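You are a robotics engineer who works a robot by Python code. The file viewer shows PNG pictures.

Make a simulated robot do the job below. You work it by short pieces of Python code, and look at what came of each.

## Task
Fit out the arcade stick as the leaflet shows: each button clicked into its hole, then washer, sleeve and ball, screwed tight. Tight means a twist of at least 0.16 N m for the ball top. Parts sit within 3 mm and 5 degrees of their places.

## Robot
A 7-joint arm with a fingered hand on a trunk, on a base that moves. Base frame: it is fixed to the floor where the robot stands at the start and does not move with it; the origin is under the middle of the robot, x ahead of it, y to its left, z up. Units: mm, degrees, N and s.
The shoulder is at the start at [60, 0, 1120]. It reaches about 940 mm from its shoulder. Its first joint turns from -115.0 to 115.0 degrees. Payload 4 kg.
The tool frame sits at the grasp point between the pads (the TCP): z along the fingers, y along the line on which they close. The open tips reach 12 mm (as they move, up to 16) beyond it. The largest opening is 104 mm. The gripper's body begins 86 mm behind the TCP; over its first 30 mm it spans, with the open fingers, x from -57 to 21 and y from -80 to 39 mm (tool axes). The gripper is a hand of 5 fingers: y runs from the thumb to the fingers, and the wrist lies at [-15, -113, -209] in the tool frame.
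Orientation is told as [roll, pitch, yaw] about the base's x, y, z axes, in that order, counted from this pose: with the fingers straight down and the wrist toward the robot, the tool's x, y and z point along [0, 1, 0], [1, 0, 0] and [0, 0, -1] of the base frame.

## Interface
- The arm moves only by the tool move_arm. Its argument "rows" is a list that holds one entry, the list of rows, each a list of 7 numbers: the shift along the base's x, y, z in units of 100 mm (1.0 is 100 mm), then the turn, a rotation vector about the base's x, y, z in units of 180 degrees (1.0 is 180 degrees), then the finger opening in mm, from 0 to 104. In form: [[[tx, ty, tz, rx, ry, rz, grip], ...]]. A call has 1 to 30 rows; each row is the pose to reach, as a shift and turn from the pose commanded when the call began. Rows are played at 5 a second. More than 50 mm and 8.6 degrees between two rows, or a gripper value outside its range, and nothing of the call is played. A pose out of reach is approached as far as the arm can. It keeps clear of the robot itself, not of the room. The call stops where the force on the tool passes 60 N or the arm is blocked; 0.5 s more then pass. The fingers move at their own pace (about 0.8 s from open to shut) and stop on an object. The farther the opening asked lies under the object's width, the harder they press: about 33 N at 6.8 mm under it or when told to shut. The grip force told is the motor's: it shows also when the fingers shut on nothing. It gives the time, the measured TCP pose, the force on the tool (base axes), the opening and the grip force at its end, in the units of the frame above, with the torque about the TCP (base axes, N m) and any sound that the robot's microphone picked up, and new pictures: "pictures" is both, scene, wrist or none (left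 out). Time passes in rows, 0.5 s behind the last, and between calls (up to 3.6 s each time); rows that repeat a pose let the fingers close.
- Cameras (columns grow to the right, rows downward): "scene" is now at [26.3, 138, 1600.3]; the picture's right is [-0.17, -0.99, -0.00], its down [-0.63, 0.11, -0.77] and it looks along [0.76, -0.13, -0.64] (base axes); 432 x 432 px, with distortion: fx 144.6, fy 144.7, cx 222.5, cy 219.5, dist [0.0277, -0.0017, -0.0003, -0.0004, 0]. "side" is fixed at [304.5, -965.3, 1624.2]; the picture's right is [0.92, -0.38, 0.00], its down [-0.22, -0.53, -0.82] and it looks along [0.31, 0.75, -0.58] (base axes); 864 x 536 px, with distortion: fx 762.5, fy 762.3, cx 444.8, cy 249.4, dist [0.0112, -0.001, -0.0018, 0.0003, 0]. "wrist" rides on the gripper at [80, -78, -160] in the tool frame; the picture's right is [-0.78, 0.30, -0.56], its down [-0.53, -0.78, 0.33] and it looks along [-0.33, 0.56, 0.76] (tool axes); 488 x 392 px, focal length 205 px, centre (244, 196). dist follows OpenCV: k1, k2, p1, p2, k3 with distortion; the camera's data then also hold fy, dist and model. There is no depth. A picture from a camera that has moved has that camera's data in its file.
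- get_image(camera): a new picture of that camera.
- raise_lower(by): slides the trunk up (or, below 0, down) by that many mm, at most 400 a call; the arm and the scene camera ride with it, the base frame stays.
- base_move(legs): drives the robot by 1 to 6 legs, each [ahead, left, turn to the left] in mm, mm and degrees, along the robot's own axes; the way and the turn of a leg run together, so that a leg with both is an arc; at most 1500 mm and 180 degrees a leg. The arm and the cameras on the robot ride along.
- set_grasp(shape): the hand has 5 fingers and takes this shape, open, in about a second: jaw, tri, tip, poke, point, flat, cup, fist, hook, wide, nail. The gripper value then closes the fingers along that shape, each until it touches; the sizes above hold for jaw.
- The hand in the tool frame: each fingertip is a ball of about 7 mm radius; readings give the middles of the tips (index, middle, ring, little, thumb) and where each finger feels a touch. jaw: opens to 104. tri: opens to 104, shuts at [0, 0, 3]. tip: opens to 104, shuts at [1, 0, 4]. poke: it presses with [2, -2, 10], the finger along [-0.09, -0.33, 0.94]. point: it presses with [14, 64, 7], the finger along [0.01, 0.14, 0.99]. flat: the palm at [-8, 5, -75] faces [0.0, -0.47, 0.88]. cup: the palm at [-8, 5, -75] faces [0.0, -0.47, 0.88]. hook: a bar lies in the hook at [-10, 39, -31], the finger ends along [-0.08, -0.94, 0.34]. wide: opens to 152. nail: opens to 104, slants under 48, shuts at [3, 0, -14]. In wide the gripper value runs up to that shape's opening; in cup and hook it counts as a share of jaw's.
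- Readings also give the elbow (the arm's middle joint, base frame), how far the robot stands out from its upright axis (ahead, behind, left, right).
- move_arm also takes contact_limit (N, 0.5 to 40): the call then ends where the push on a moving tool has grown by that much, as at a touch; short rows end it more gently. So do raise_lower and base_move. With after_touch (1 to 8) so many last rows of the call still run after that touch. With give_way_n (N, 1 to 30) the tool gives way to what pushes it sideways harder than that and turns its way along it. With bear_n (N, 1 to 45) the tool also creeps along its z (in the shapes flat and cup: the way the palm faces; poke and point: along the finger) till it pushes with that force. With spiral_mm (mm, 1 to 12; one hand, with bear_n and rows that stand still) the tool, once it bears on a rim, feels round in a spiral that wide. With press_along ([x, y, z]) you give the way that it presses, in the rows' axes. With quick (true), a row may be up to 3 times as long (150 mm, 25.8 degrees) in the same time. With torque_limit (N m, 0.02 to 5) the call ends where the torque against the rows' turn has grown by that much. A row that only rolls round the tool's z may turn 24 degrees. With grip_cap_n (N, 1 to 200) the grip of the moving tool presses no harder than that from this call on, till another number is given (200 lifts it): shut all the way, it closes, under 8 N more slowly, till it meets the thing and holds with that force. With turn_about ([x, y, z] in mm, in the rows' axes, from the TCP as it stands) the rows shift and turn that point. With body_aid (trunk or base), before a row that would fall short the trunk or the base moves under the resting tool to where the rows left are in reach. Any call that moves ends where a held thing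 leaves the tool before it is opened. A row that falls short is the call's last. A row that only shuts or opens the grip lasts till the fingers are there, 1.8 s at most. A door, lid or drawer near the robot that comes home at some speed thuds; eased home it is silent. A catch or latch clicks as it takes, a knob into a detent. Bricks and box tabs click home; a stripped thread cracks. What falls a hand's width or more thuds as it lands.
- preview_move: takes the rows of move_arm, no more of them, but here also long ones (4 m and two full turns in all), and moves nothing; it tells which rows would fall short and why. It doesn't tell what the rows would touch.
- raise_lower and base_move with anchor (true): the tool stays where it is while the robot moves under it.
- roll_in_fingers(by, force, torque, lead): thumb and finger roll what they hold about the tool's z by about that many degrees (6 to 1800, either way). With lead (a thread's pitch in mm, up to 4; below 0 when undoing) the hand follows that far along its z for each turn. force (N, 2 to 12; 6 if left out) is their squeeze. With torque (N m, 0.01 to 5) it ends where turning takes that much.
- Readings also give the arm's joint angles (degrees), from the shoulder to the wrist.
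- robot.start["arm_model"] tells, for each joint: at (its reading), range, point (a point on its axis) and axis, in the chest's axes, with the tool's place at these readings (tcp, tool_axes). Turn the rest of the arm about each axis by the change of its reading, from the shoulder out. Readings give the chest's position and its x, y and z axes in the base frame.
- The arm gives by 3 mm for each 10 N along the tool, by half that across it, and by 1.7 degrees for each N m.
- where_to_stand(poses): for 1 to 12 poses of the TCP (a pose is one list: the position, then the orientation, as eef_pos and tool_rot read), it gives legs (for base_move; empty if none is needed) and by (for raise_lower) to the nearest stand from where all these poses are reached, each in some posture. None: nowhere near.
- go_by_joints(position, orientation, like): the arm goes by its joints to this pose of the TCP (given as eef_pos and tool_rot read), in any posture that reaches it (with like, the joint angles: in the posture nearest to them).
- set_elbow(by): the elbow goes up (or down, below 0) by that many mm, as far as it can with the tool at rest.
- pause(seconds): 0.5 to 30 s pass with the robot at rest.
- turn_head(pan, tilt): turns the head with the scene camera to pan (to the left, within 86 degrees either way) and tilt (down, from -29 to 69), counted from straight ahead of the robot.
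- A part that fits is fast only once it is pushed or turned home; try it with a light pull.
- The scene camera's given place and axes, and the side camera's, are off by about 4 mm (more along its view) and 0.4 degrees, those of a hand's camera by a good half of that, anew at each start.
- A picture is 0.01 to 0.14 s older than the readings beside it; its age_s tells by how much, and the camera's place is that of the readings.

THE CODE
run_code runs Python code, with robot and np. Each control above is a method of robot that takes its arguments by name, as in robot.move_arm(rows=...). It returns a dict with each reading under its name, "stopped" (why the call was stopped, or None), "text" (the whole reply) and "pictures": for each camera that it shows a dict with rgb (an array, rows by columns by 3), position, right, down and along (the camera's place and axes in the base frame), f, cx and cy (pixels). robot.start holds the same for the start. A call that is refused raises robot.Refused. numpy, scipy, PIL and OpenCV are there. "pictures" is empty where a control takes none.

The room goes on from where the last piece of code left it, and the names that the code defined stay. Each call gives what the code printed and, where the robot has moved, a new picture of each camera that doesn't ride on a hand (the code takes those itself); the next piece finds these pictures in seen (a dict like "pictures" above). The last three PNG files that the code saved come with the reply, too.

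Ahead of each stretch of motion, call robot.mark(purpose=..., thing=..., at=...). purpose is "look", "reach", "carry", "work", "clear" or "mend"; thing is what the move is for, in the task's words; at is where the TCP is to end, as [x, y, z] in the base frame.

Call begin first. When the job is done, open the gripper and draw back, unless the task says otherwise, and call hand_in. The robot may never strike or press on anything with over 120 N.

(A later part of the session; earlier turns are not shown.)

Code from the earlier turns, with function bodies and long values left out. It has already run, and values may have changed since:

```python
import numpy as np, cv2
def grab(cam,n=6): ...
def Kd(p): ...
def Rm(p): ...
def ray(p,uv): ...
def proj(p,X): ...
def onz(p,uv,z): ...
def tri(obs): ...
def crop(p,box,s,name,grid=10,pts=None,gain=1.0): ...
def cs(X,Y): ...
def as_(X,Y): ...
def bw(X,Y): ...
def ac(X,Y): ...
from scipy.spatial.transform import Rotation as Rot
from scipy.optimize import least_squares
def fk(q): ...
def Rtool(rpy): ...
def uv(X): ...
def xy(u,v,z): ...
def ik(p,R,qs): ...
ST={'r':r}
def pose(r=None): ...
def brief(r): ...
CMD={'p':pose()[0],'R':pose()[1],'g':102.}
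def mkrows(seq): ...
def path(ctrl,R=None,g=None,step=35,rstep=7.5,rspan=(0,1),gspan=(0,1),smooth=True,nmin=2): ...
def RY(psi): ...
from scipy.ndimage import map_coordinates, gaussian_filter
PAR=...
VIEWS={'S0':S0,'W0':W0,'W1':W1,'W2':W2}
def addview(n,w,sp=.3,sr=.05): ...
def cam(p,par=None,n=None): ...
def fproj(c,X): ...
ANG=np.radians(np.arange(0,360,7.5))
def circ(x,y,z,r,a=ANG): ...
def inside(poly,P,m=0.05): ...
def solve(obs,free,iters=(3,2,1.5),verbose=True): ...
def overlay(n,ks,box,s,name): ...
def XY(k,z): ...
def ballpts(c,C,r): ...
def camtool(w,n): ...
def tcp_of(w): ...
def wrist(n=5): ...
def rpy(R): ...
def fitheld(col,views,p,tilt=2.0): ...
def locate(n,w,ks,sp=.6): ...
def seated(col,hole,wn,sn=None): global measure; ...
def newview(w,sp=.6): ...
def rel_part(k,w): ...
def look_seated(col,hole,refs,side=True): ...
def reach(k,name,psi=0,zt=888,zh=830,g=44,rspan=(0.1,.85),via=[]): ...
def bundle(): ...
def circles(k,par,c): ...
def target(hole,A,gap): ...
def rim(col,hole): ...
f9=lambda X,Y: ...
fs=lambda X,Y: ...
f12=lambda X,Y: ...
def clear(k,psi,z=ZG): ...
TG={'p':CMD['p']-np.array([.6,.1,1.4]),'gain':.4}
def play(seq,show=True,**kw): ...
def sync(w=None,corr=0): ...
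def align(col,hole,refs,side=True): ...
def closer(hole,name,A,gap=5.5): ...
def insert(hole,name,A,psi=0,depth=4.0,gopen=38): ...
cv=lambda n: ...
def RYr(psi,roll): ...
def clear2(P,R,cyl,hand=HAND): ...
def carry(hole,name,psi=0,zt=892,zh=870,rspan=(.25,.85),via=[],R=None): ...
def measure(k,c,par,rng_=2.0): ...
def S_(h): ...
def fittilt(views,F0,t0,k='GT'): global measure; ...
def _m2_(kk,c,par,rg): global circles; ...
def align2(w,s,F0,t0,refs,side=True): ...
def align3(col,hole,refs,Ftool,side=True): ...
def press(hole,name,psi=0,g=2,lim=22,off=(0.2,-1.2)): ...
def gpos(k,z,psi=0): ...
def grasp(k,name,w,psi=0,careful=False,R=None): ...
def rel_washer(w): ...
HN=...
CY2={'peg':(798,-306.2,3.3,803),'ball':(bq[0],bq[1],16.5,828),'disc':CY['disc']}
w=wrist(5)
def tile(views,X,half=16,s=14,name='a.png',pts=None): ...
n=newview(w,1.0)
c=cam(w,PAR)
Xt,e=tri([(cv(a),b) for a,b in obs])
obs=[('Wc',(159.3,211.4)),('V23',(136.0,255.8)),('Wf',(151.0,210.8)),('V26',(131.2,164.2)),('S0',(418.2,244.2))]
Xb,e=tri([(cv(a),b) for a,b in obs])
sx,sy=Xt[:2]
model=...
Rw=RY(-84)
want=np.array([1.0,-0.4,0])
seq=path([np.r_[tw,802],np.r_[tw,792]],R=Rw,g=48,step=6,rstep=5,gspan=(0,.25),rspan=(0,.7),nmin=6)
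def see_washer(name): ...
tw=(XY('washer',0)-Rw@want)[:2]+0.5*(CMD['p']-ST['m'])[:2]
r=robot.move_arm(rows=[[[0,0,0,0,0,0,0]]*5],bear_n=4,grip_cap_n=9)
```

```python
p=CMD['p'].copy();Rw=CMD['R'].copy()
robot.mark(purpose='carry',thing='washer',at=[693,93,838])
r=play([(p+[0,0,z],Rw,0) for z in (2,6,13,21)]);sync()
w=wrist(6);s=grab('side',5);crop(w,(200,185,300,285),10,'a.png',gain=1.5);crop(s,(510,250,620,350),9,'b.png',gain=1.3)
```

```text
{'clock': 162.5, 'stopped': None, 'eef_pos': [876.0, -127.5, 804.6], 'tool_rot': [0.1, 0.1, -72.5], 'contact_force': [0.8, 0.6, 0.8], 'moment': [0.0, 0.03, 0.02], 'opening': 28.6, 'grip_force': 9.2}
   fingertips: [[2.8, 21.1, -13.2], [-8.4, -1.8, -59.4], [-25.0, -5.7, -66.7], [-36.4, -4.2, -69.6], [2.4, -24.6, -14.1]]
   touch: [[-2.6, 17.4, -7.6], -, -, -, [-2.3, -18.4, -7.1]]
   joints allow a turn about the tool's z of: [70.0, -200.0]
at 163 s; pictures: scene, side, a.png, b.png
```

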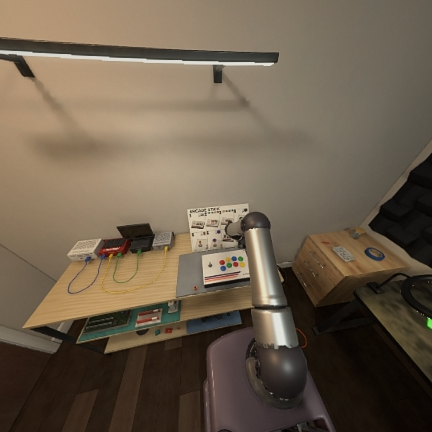

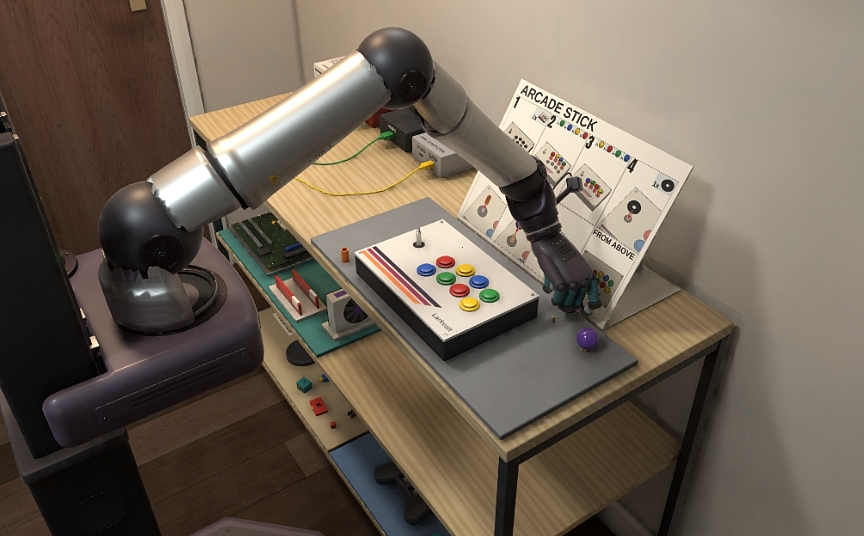

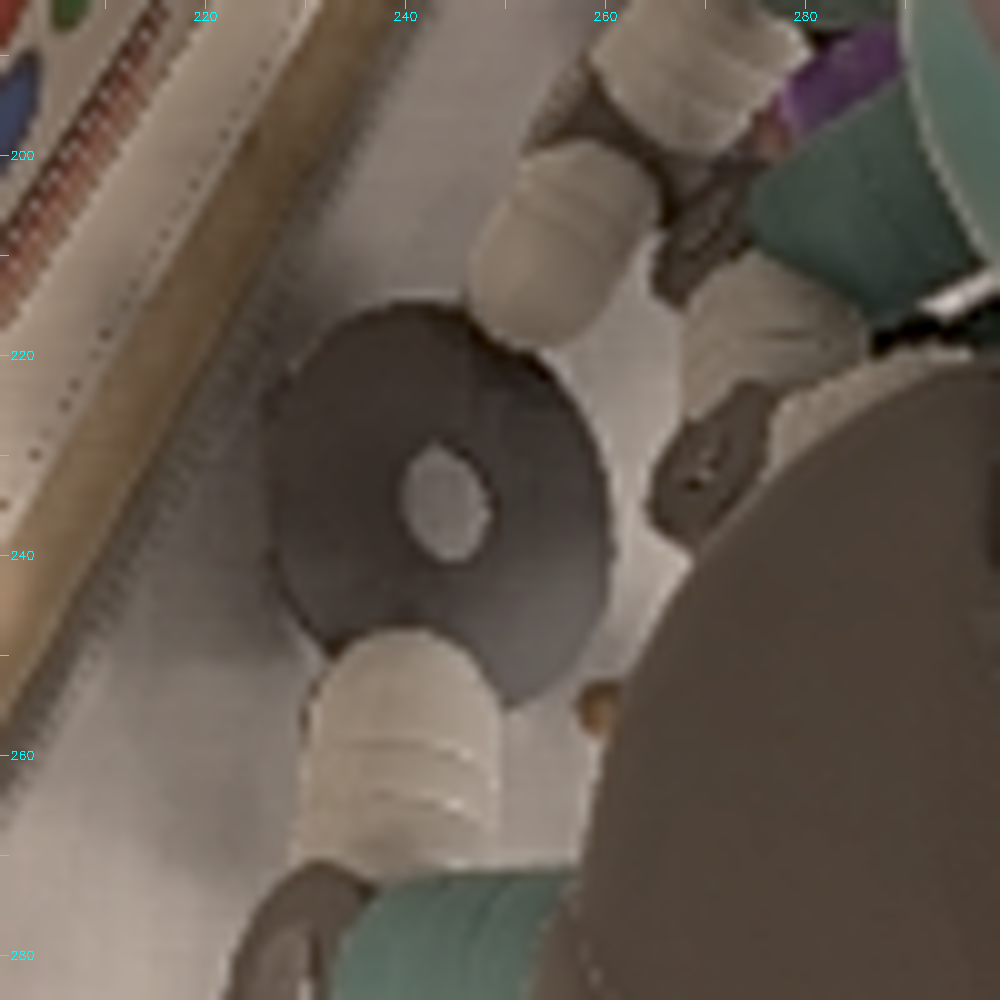

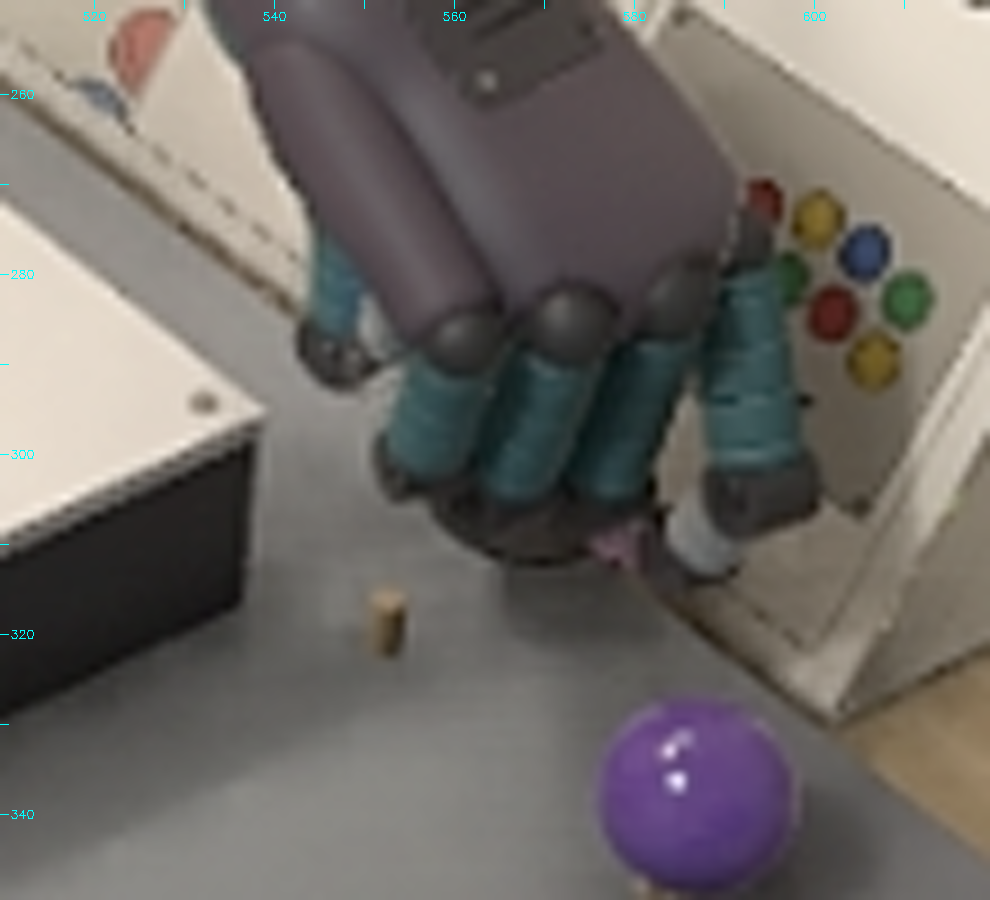

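```python
SH=np.array([692.9,92.7,878.4])
c=cam(w,PAR);o,v=ray(c,(270,232));o=w['tR'].T@(o-w['tp']);v=w['tR'].T@v;print('mid DIP',(o+v*(-8.5-o[0])/v[0]).round(0))
Rs=RY(-65);wt=np.array([-0.8,-0.5,-7.5])
t=SH+[0,0,7]-Rs@wt;p0=CMD['p'].copy()
robot.mark(purpose='carry',thing='washer',at=[t[0],t[1],851])
seq=path([np.r_[p0[:2],889],np.r_[t[:2],889],t],R=Rs,g=0,step=26,rspan=(.3,.9));print(len(seq))
r=play(seq);sync()
w=wrist(6);s=grab('side',6);n=newview(w);VIEWS[n+'s']=s
crop(w,(170,150,320,310),6,'a.png');crop(s,(380,185,470,265),11,'b.png')
```

```text
mid DIP [ -8.   0. -34.]
19
{'clock': 166.8, 'stopped': None, 'eef_pos': [689.4, 93.6, 879.8], 'tool_rot': [0.0, -0.2, -53.2], 'contact_force': [-0.5, -0.7, 0.2], 'moment': [-0.01, -0.02, -0.03], 'opening': 28.6, 'grip_force': 8.9}
   fingertips: [[2.8, 21.1, -13.2], [-8.4, -1.8, -59.4], [-24.7, -4.3, -66.0], [-36.4, -4.2, -69.6], [2.2, -24.0, -14.9]]
   touch: [[-2.9, 17.3, -8.4], -, -, -, [-2.2, -17.8, -7.1]]
   joints allow a turn about the tool's z of: [260.0, -290.0]
at 167 s; pictures: scene, side, a.png, b.png
```

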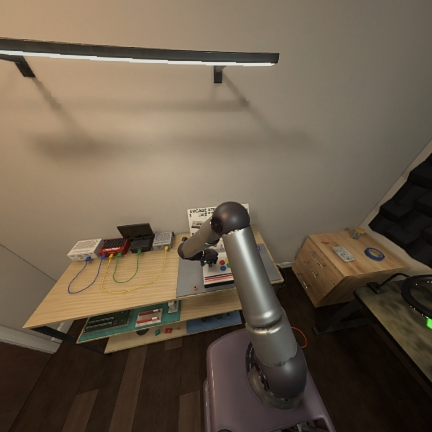

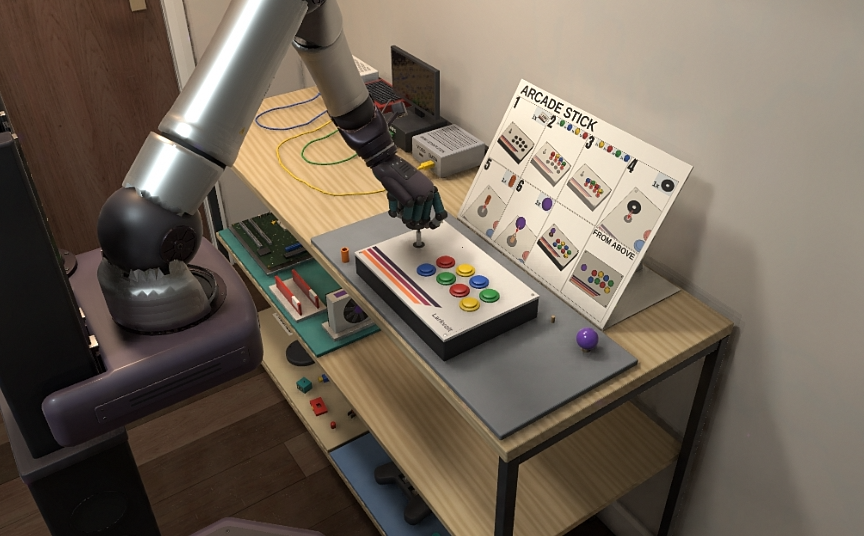

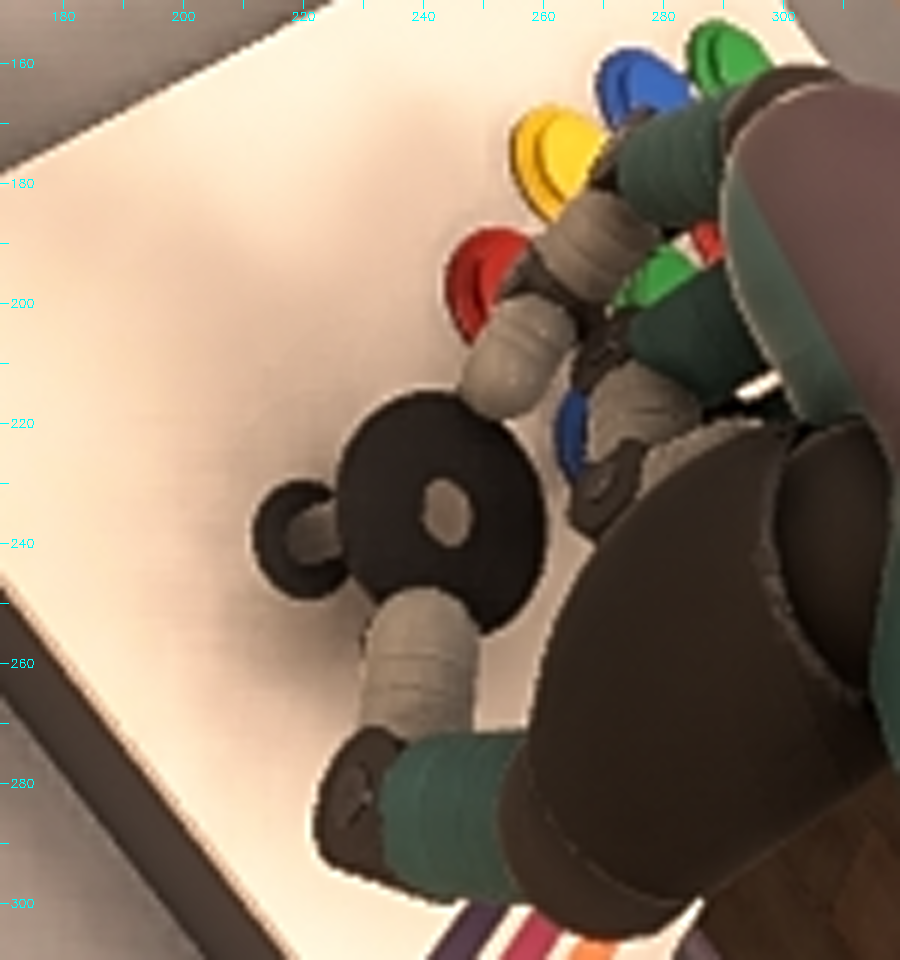

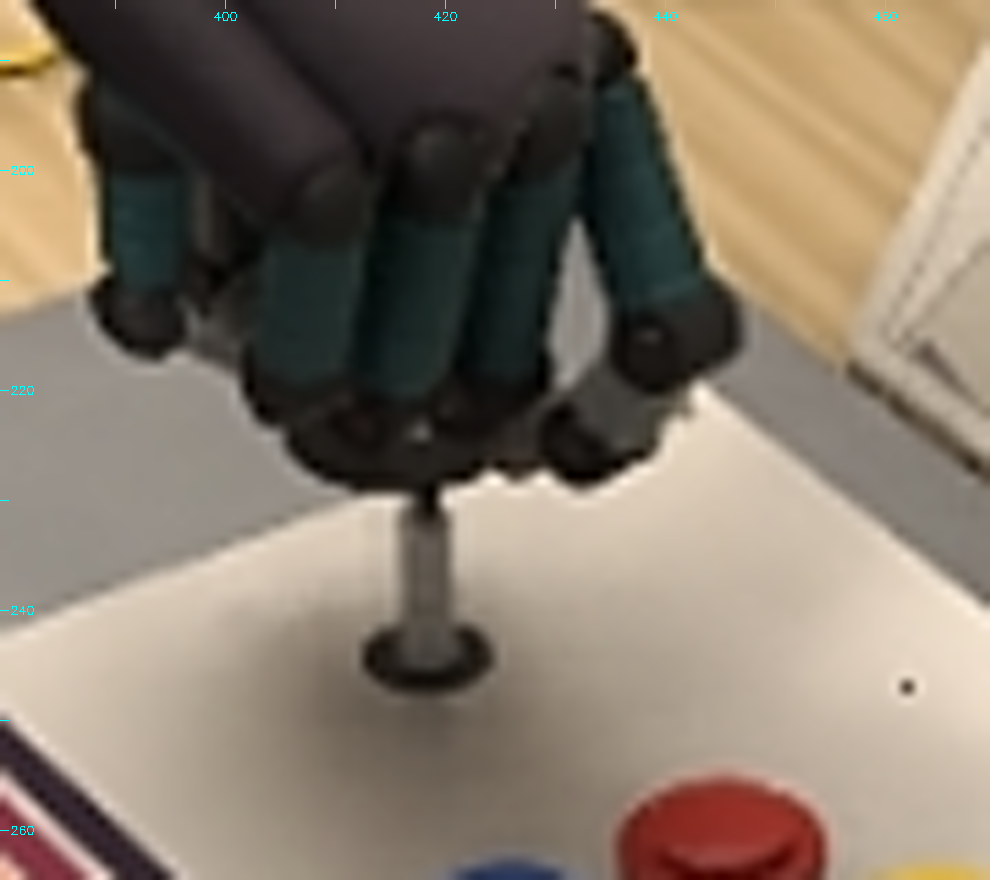

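```python
def edge_pts(c,X,fn,rg=2.0,thr=8,mask=None):
    Pj=fproj(c,X);t=np.roll(Pj,-1,0)-np.roll(Pj,1,0);N=np.c_[t[:,1],-t[:,0]];N/=np.linalg.norm(N,axis=1)[:,None];N*=np.sign(((Pj-Pj.mean(0))*N).sum(1))[:,None]
    F=fn(c['rgb'].astype(float));s=np.arange(-rg-.5,rg+.51,.1);out=[]
    for i in range(len(X)):
        if mask is not None and not mask(Pj[i]): continue
        Q=Pj[i]+np.outer(s,N[i]);f=map_coordinates(F,[Q[:,1],Q[:,0]],order=1);g=gaussian_filter(f[10:]-f[:-10],3);m=g.argmax()
        if 1<m<len(g)-2 and g[m]>thr: out.append((i,Pj[i]+s[m+5]*N[i],N[i]))
    return out
def fit_rings(items,x0,sig,iters=(3,2,1.5)):
    """items: (cam, model(x)->3D ring, image function rising outward, mask)"""
    x=np.array(x0,float)
    for rg in iters:
        Ms=[edge_pts(c,f(x),fn,rg,mask=mk) for c,f,fn,mk in items]
        def res(y,raw=False):
            e=np.concatenate([((fproj(c,f(y)[[a[0] for a in m]])-np.array([a[1] for a in m]))*np.array([a[2] for a in m])).sum(1) for (c,f,fn,mk),m in zip(items,Ms) if m])
            if raw: return e
            e=e/.3;return np.r_[.5*np.sign(e)*np.sqrt(np.log1p(e*e)),(y-np.array(x0))/np.array(sig)]
        x=least_squares(res,x).x
    print('pts',[len(m) for m in Ms],'med',np.median(abs(res(x,True))).round(2));return x
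LUM=lambda a:a.mean(2);NLUM=lambda a:-a.mean(2)
def ring(C,r_,tx=0,ty=0): return np.array(C)+circ(0,0,0,r_)@Rot.from_rotvec(np.radians([tx,ty,0])).as_matrix().T
# base disc reference from the earlier views
x=fit_rings([(cv(a),lambda x:ring([x[0],x[1],x[2]],x[3]),LUM,None) for a in('Wc','V23','Wf','V26','V24')],[692.9,92.7,841.3,10],[3,3,.5,1]);DISC=x;print('disc',x.round(2))
def align_washer(w,name='a.png',disc=True):
    c=cam(w,PAR);C0=w['tp']+w['tR']@wt
    x=fit_rings([(c,lambda x:ring(x[:3],PAR['rw'],x[3],x[4]),LUM,None),(c,lambda x:ring(x[:3],4.55,x[3],x[4]),NLUM,None)],[*C0,0,0],[3,3,.7,4,4]);print('washer',x.round(2),'in tool',(w['tR'].T@(x[:3]-w['tp'])).round(2))
    y=fit_rings([(c,lambda y:ring(y,DISC[3]),LUM,lambda p:p[0]<223)],DISC[:3],[2,2,.6]) if disc else DISC[:3];print('disc seen',y.round(2))
    sh=y+(SH-DISC[:3]);print('shaft tip seen',sh.round(2),'to go',(sh-x[:3]).round(2))
    crop(c,(200,200,280,270),13,name,pts=np.concatenate([fproj(c,X) for X in(ring(x[:3],PAR['rw'],x[3],x[4]),ring(x[:3],4.55,x[3],x[4]),ring(y,DISC[3]),ring(sh,2.8))]),gain=1.4)
    return x,sh,DISC[:3]-y
xw,sh,corr=align_washer(w)
s0c=cam(s);crop(s,(398,208,438,252),20,'b.png',pts=fproj(s0c,ring(xw[:3]+corr,PAR['rw'],xw[3],xw[4])),gain=1.4)
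```

```text
pts [44, 42, 43, 42, 48] med 0.2
disc [692.98  92.55 841.46  10.75]
pts [39, 48] med 0.2
washer [ 6.8876e+02  9.4900e+01  8.8542e+02 -3.0000e-01 -4.8000e-01] in tool [-0.69 -0.74 -7.35]
pts [28] med 0.07
disc seen [692.36  93.52 841.41]
shaft tip seen [692.29  93.67 878.35] to go [ 3.53 -1.23 -7.07]
at 167 s; pictures: a.png, b.png
```

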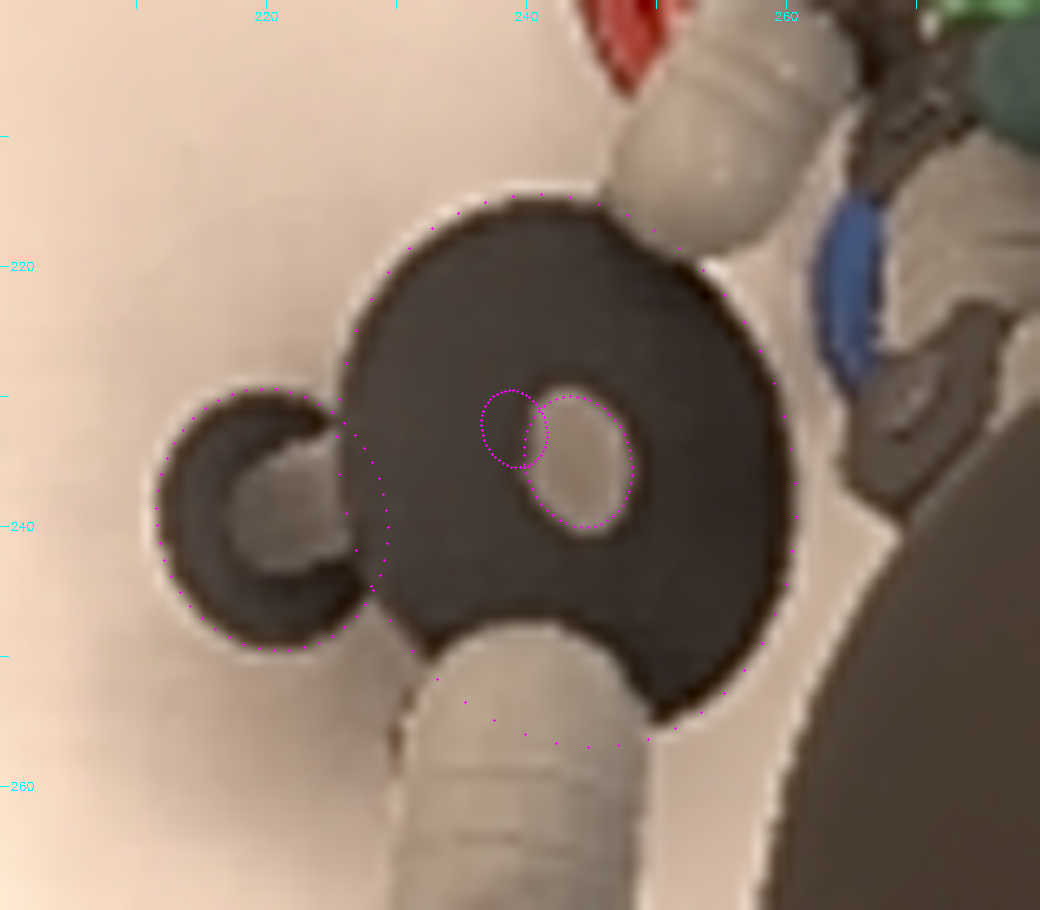

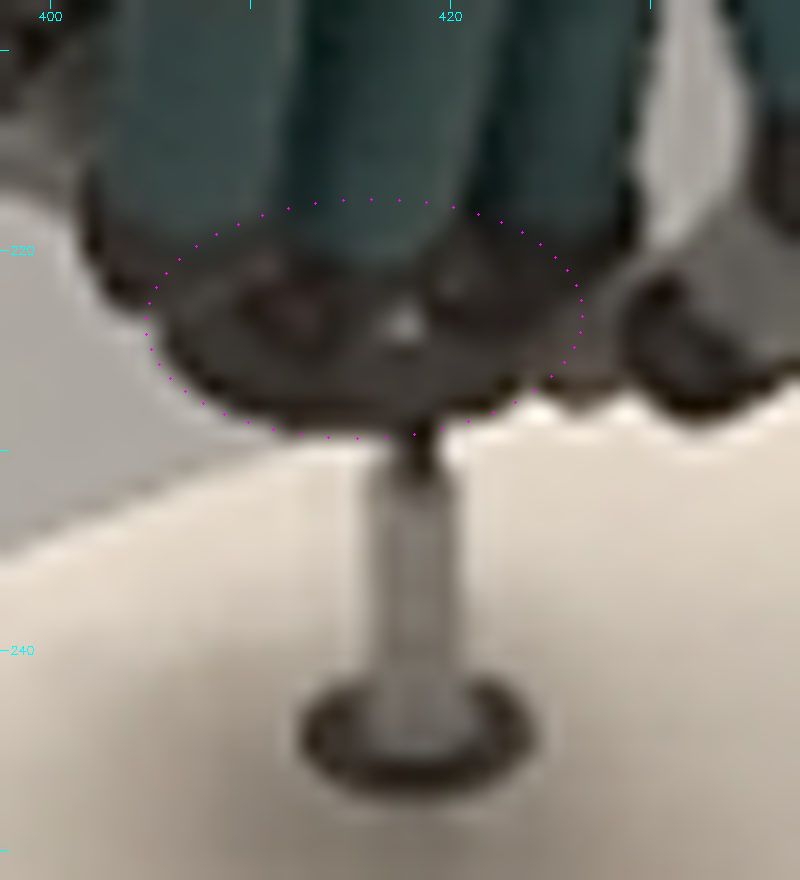

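```python
sync(w,corr);wt=w['tR'].T@(xw[:3]-w['tp'])
t=SH+[0,0,3]-Rs@wt
robot.mark(purpose='carry',thing='washer',at=[t[0],t[1],855])
r=play([(t+[0,0,2],Rs,0),(t,Rs,0)]);w=wrist(6)
xw,sh,corr=align_washer(w);sync(w,corr)
```

```text
{'clock': 167.6, 'stopped': None, 'eef_pos': [691.8, 94.0, 875.2], 'tool_rot': [0.0, -0.1, -53.2], 'contact_force': [-0.8, 0.0, 1.1], 'moment': [0.02, -0.02, 0.0], 'opening': 28.6, 'grip_force': 9.0}
   fingertips: [[2.8, 21.1, -13.2], [-8.4, -1.8, -59.4], [-24.7, -4.3, -66.0], [-36.4, -4.2, -69.6], [2.2, -24.0, -14.9]]
   touch: [[-3.3, 16.9, -7.6], -, -, -, [-2.4, -18.1, -6.9]]
   joints allow a turn about the tool's z of: [260.0, -290.0]
pts [37, 48] med 0.2
washer [ 6.9217e+02  9.4960e+01  8.8281e+02 -3.2000e-01  4.9000e-01] in tool [-0.62 -0.58 -7.15]
pts [23] med 0.1
disc seen [692.54  93.11 841.43]
shaft tip seen [692.46  93.27 878.37] to go [ 0.29 -1.7  -4.44]
at 168 s; pictures: scene, side, a.png
```

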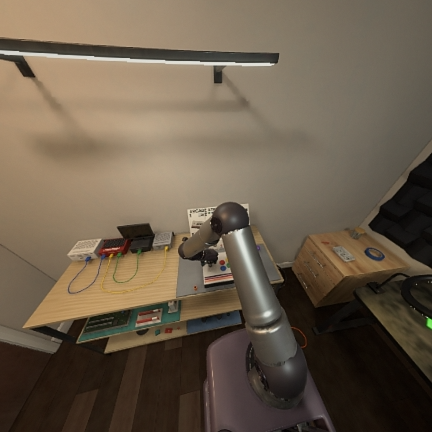

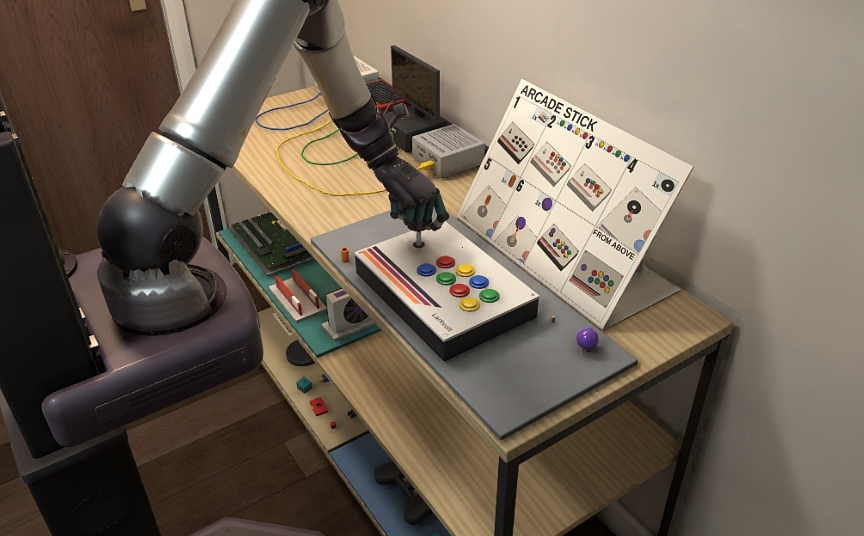

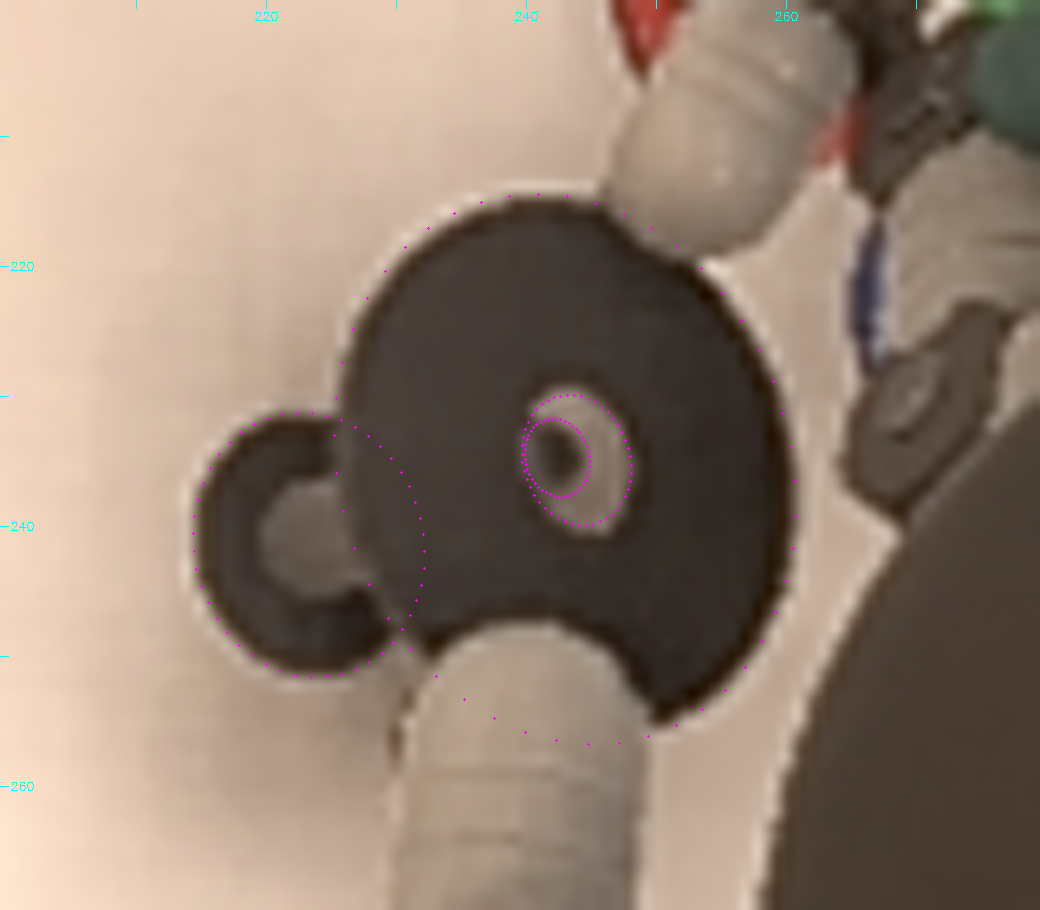

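```python
TG['gain']=.85;sync(w,corr)
t=SH+[0,0,-4.5]-Rs@wt
r=play([(t+[0,0,7.5],Rs,0),(t+[0,0,5.5],Rs,0),(t+[0,0,2.5],Rs,0),(t,Rs,0)],contact_limit=2);w=wrist(6)
xw,sh,corr=align_washer(w);sync(w,corr)
```

```text
{'clock': 168.9, 'stopped': None, 'eef_pos': [691.8, 92.1, 865.2], 'tool_rot': [0.0, -0.1, -53.2], 'contact_force': [-0.2, 0.6, 0.3], 'moment': [0.03, 0.02, -0.04], 'opening': 28.6, 'grip_force': 9.0}
   fingertips: [[2.8, 21.1, -13.2], [-8.4, -1.8, -59.4], [-24.7, -4.3, -66.0], [-36.4, -4.2, -69.6], [2.2, -24.0, -14.9]]
   touch: [[-2.7, 17.5, -7.9], -, -, -, [-2.7, -17.4, -7.8]]
   joints allow a turn about the tool's z of: [260.0, -290.0]
pts [34, 32] med 0.21
washer [ 6.9354e+02  9.3420e+01  8.7136e+02 -8.3000e-01  3.7000e-01] in tool [-0.61 -0.64 -7.13]
pts [15] med 0.1
disc seen [692.78  93.54 841.41]
shaft tip seen [692.71  93.69 878.35] to go [-0.84  0.27  7.  ]
at 169 s; pictures: scene, side, a.png
```

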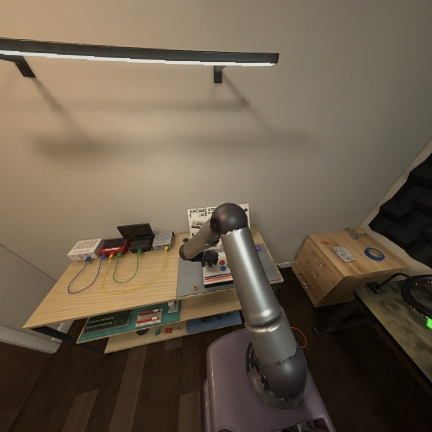

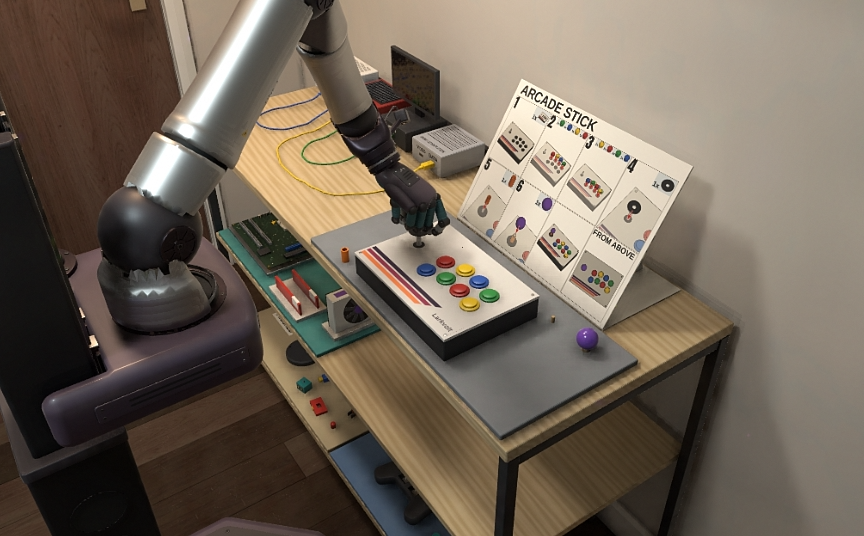

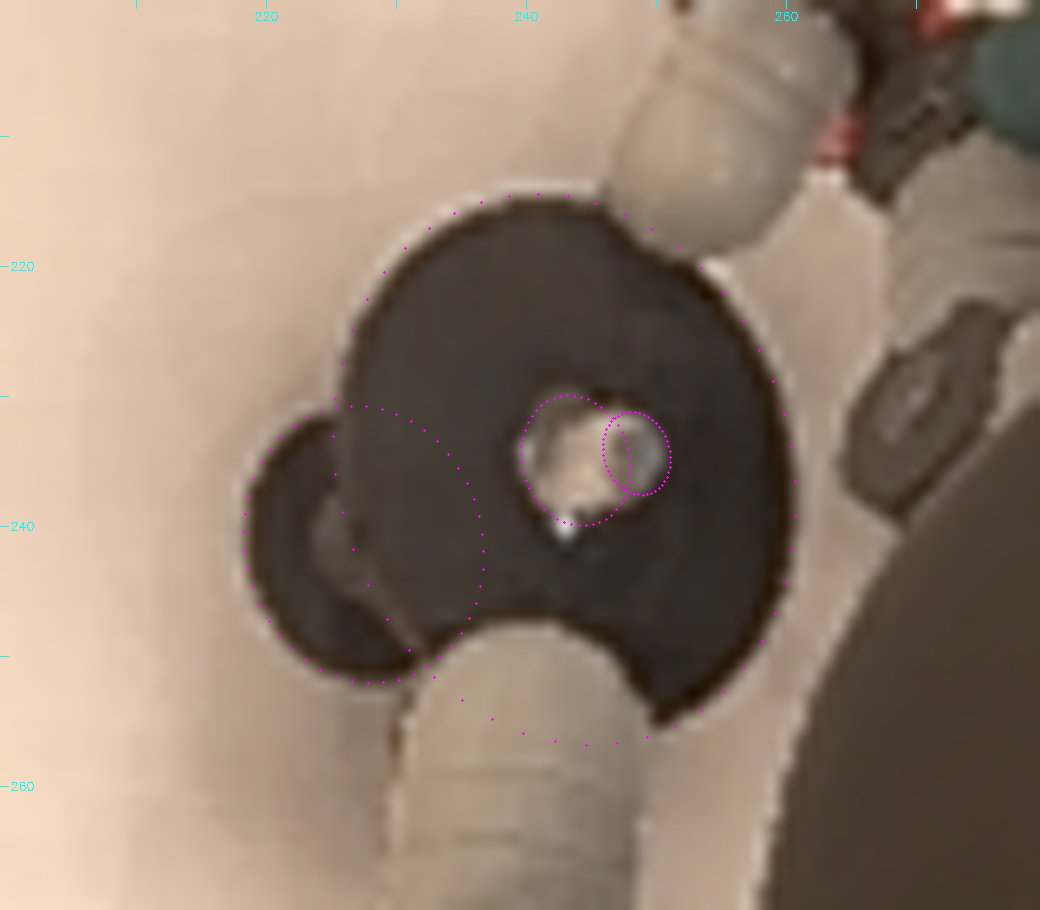

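```python
TG['gain']=.75;sync(w,corr)
t=SH+[0,0,-14.5]-Rs@wt
r=play([(t+[0,0,z],Rs,0) for z in (6.5,5,3,1.5,0)],contact_limit=2);w=wrist(6)
xw,sh,corr=align_washer(w,disc=False);sync(w)
crop(grab('side',5),(398,208,438,252),20,'b.png',gain=1.4)
```

```text
{'clock': 170.2, 'stopped': "stopped in row 4: the force on the tool changed by as much as was asked; the commanded pose now lies on the row's line, as far along as the tool got", 'eef_pos': [692.6, 93.1, 862.5], 'tool_rot': [0.0, -0.1, -53.2], 'contact_force': [-1.3, 0.3, -0.7], 'moment': [-0.03, -0.01, -0.01], 'opening': 28.6, 'grip_force': 8.6}
   fingertips: [[2.8, 21.1, -13.2], [-8.4, -1.8, -59.4], [-24.7, -4.3, -66.0], [-36.4, -4.2, -69.6], [1.8, -23.8, -14.0]]
   touch: [[-3.0, 17.5, -8.0], -, -, -, [-2.0, -17.6, -7.1]]
   joints allow a turn about the tool's z of: [260.0, -290.0]
   stopped in row 4: the force on the tool changed by as much as was asked; the commanded pose now lies on the row's line, as far along as the tool got
pts [37, 47] med 0.18
washer [6.9204e+02 9.1660e+01 8.6789e+02 6.8000e-01 6.2000e-01] in tool [-1.13 -0.3  -7.13]
disc seen [692.98  92.55 841.46]
shaft tip seen [692.9  92.7 878.4] to go [ 0.86  1.04 10.51]
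at 170 s; pictures: scene, side, a.png, b.png
```

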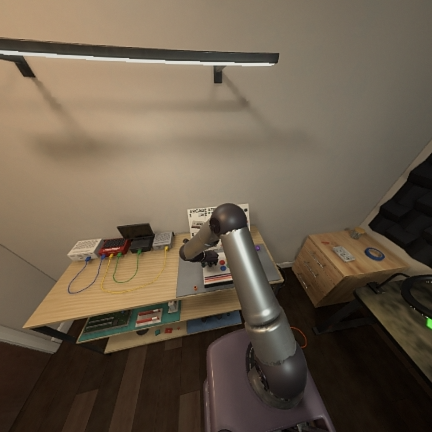

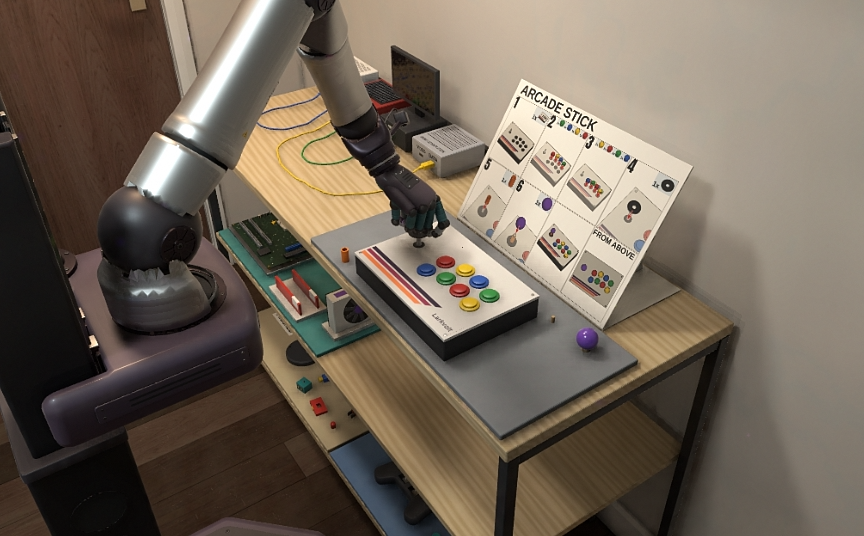

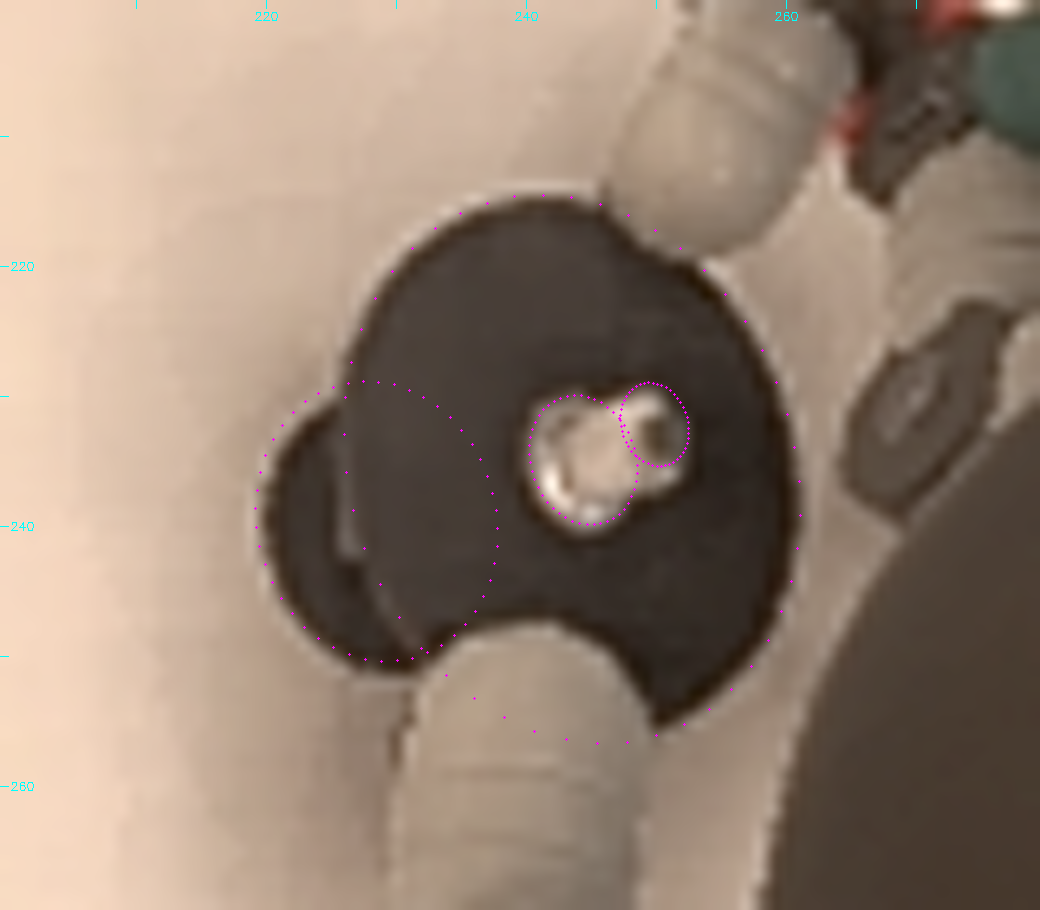

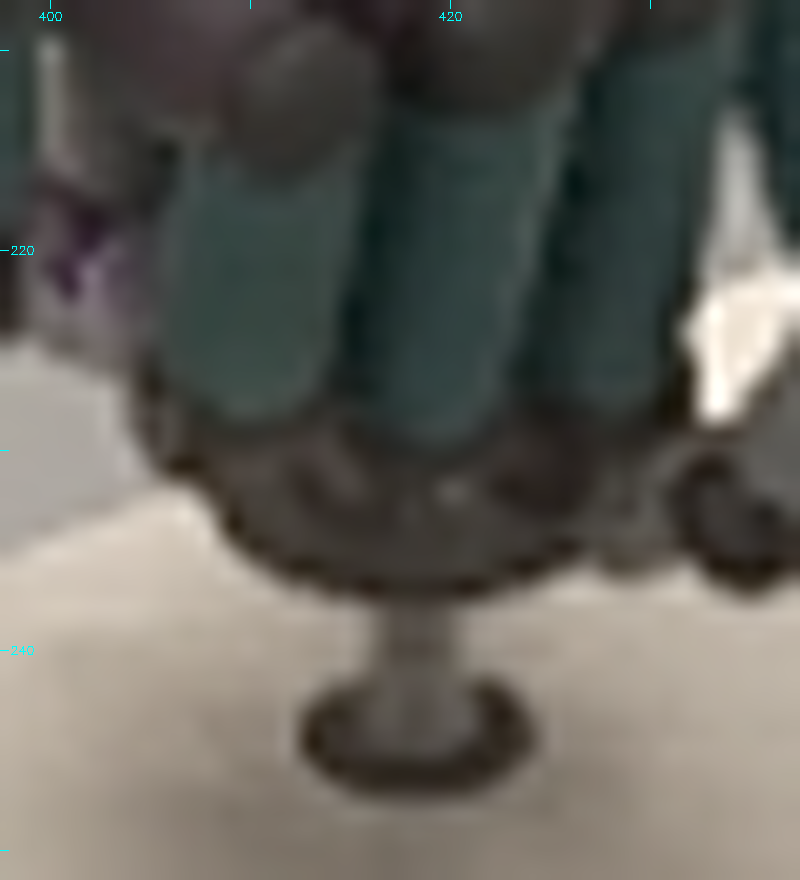

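```python
import inspect
print(CMD, ST['m'])
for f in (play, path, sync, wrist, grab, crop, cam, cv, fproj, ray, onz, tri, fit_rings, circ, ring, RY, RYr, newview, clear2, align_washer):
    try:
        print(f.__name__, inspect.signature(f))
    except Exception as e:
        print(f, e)
w=wrist('w_now')
print(type(w), w.keys() if hasattr(w,'keys') else '')
```

```text
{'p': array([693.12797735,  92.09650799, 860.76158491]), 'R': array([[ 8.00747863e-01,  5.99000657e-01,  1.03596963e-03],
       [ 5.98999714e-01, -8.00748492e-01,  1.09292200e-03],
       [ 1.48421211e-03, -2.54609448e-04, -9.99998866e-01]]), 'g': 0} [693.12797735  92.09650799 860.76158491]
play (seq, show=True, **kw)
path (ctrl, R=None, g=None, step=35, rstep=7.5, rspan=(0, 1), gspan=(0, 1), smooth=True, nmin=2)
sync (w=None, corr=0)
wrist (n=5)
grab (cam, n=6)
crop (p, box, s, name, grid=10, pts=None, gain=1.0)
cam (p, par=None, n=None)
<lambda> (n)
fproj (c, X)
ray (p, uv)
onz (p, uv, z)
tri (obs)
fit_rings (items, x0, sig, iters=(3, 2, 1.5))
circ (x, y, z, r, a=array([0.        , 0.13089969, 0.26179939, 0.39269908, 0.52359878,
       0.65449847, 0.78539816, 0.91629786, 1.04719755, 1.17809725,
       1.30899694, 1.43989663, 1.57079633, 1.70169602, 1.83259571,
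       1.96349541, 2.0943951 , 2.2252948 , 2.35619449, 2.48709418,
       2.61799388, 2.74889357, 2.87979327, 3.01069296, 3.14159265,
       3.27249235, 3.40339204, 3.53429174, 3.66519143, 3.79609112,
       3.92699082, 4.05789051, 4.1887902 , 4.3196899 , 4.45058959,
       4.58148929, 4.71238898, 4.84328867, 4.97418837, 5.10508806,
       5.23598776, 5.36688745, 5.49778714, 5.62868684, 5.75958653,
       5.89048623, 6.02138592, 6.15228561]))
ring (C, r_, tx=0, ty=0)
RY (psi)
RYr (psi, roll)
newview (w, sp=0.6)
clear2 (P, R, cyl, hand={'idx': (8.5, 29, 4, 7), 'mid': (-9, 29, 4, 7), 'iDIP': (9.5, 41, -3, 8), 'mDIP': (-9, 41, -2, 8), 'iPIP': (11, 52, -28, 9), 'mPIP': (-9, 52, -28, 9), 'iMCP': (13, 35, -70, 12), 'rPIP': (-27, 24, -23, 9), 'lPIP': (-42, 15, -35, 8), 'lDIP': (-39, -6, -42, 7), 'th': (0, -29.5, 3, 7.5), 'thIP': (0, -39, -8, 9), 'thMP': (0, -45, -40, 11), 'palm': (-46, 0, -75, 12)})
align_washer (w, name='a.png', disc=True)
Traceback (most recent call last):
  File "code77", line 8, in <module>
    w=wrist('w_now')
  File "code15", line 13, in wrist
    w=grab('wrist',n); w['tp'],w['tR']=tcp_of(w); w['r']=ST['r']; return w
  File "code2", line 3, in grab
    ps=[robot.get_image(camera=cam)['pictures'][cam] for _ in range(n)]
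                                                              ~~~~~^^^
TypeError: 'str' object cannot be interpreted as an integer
at 170 s; pictures: none, as the robot has not moved
```

```python
w=wrist(5)
print(w.keys())
print(w['tp'], ST['m'])
from PIL import Image
Image.fromarray(np.clip(w['rgb'],0,255).astype(np.uint8)).resize((976,784),Image.LANCZOS).save('w.png')
print(ST['r']['text'])
```

```text
dict_keys(['position', 'right', 'down', 'along', 'f', 'cx', 'cy', 'age_s', 'rgb', 'tp', 'tR', 'r'])
[693.12797735  92.09650799 860.76158491] [693.12797735  92.09650799 860.76158491]
clock: 170.2
eef_pos: [692.6, 93.1, 862.5]
tool_rot: [0.0, -0.1, -53.2]
contact_force: [-1.3, 0.3, -0.7]
moment: [-0.03, -0.01, -0.01]
opening: 28.6
grip_force: 8.6
shape: nail
fingertips: [[2.8, 21.1, -13.2], [-8.4, -1.8, -59.4], [-24.7, -4.3, -66.0], [-36.4, -4.2, -69.6], [1.8, -23.8, -14.0]]
touch: [[-3.0, 17.5, -8.0], -, -, -, [-2.0, -17.6, -7.1]]
joint angles: [-16.7, 49.0, 17.6, 97.3, 117.4, -59.9, -40.0]
elbow: [503.3, -6.8, 1353.0]
joints allow a turn about the tool's z of: [260.0, -290.0]
trunk travel left (down, up): [-702.0, 288.0]
robot x, y, heading: [212.4, -149.5, 12.1]
stands out: [558.0, 276.0, 289.0, 276.0]
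chest position: [213.8, -147.0, 1121.9]
chest axes: [[0.9771, 0.2128, -0.0016], [-0.2128, 0.9771, -0.0013], [0.0013, 0.0016, 1.0]]
head pan, tilt: [-9.6, 39.7]
stopped in row 4: the force on the tool changed by as much as was asked; the commanded pose now lies on the row's line, as far along as the tool got
at 170 s; pictures: w.png
```

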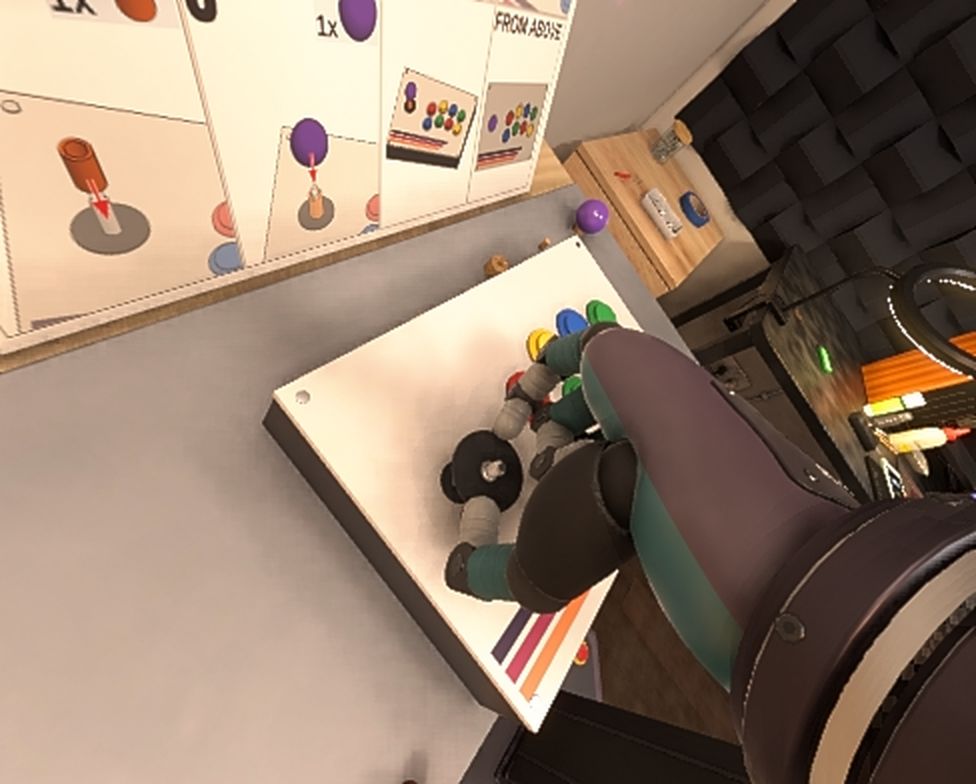

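```python
x,sh,cor=align_washer(w,'a.png',disc=False)
crop(w,(205,200,285,270),12,'b.png',gain=1.5)
```

```text
pts [37, 47] med 0.19
washer [6.9203e+02 9.1670e+01 8.6791e+02 6.6000e-01 5.8000e-01] in tool [-1.13 -0.32 -7.15]
disc seen [692.98  92.55 841.46]
shaft tip seen [692.9  92.7 878.4] to go [ 0.87  1.03 10.49]
at 170 s; pictures: a.png, b.png
```

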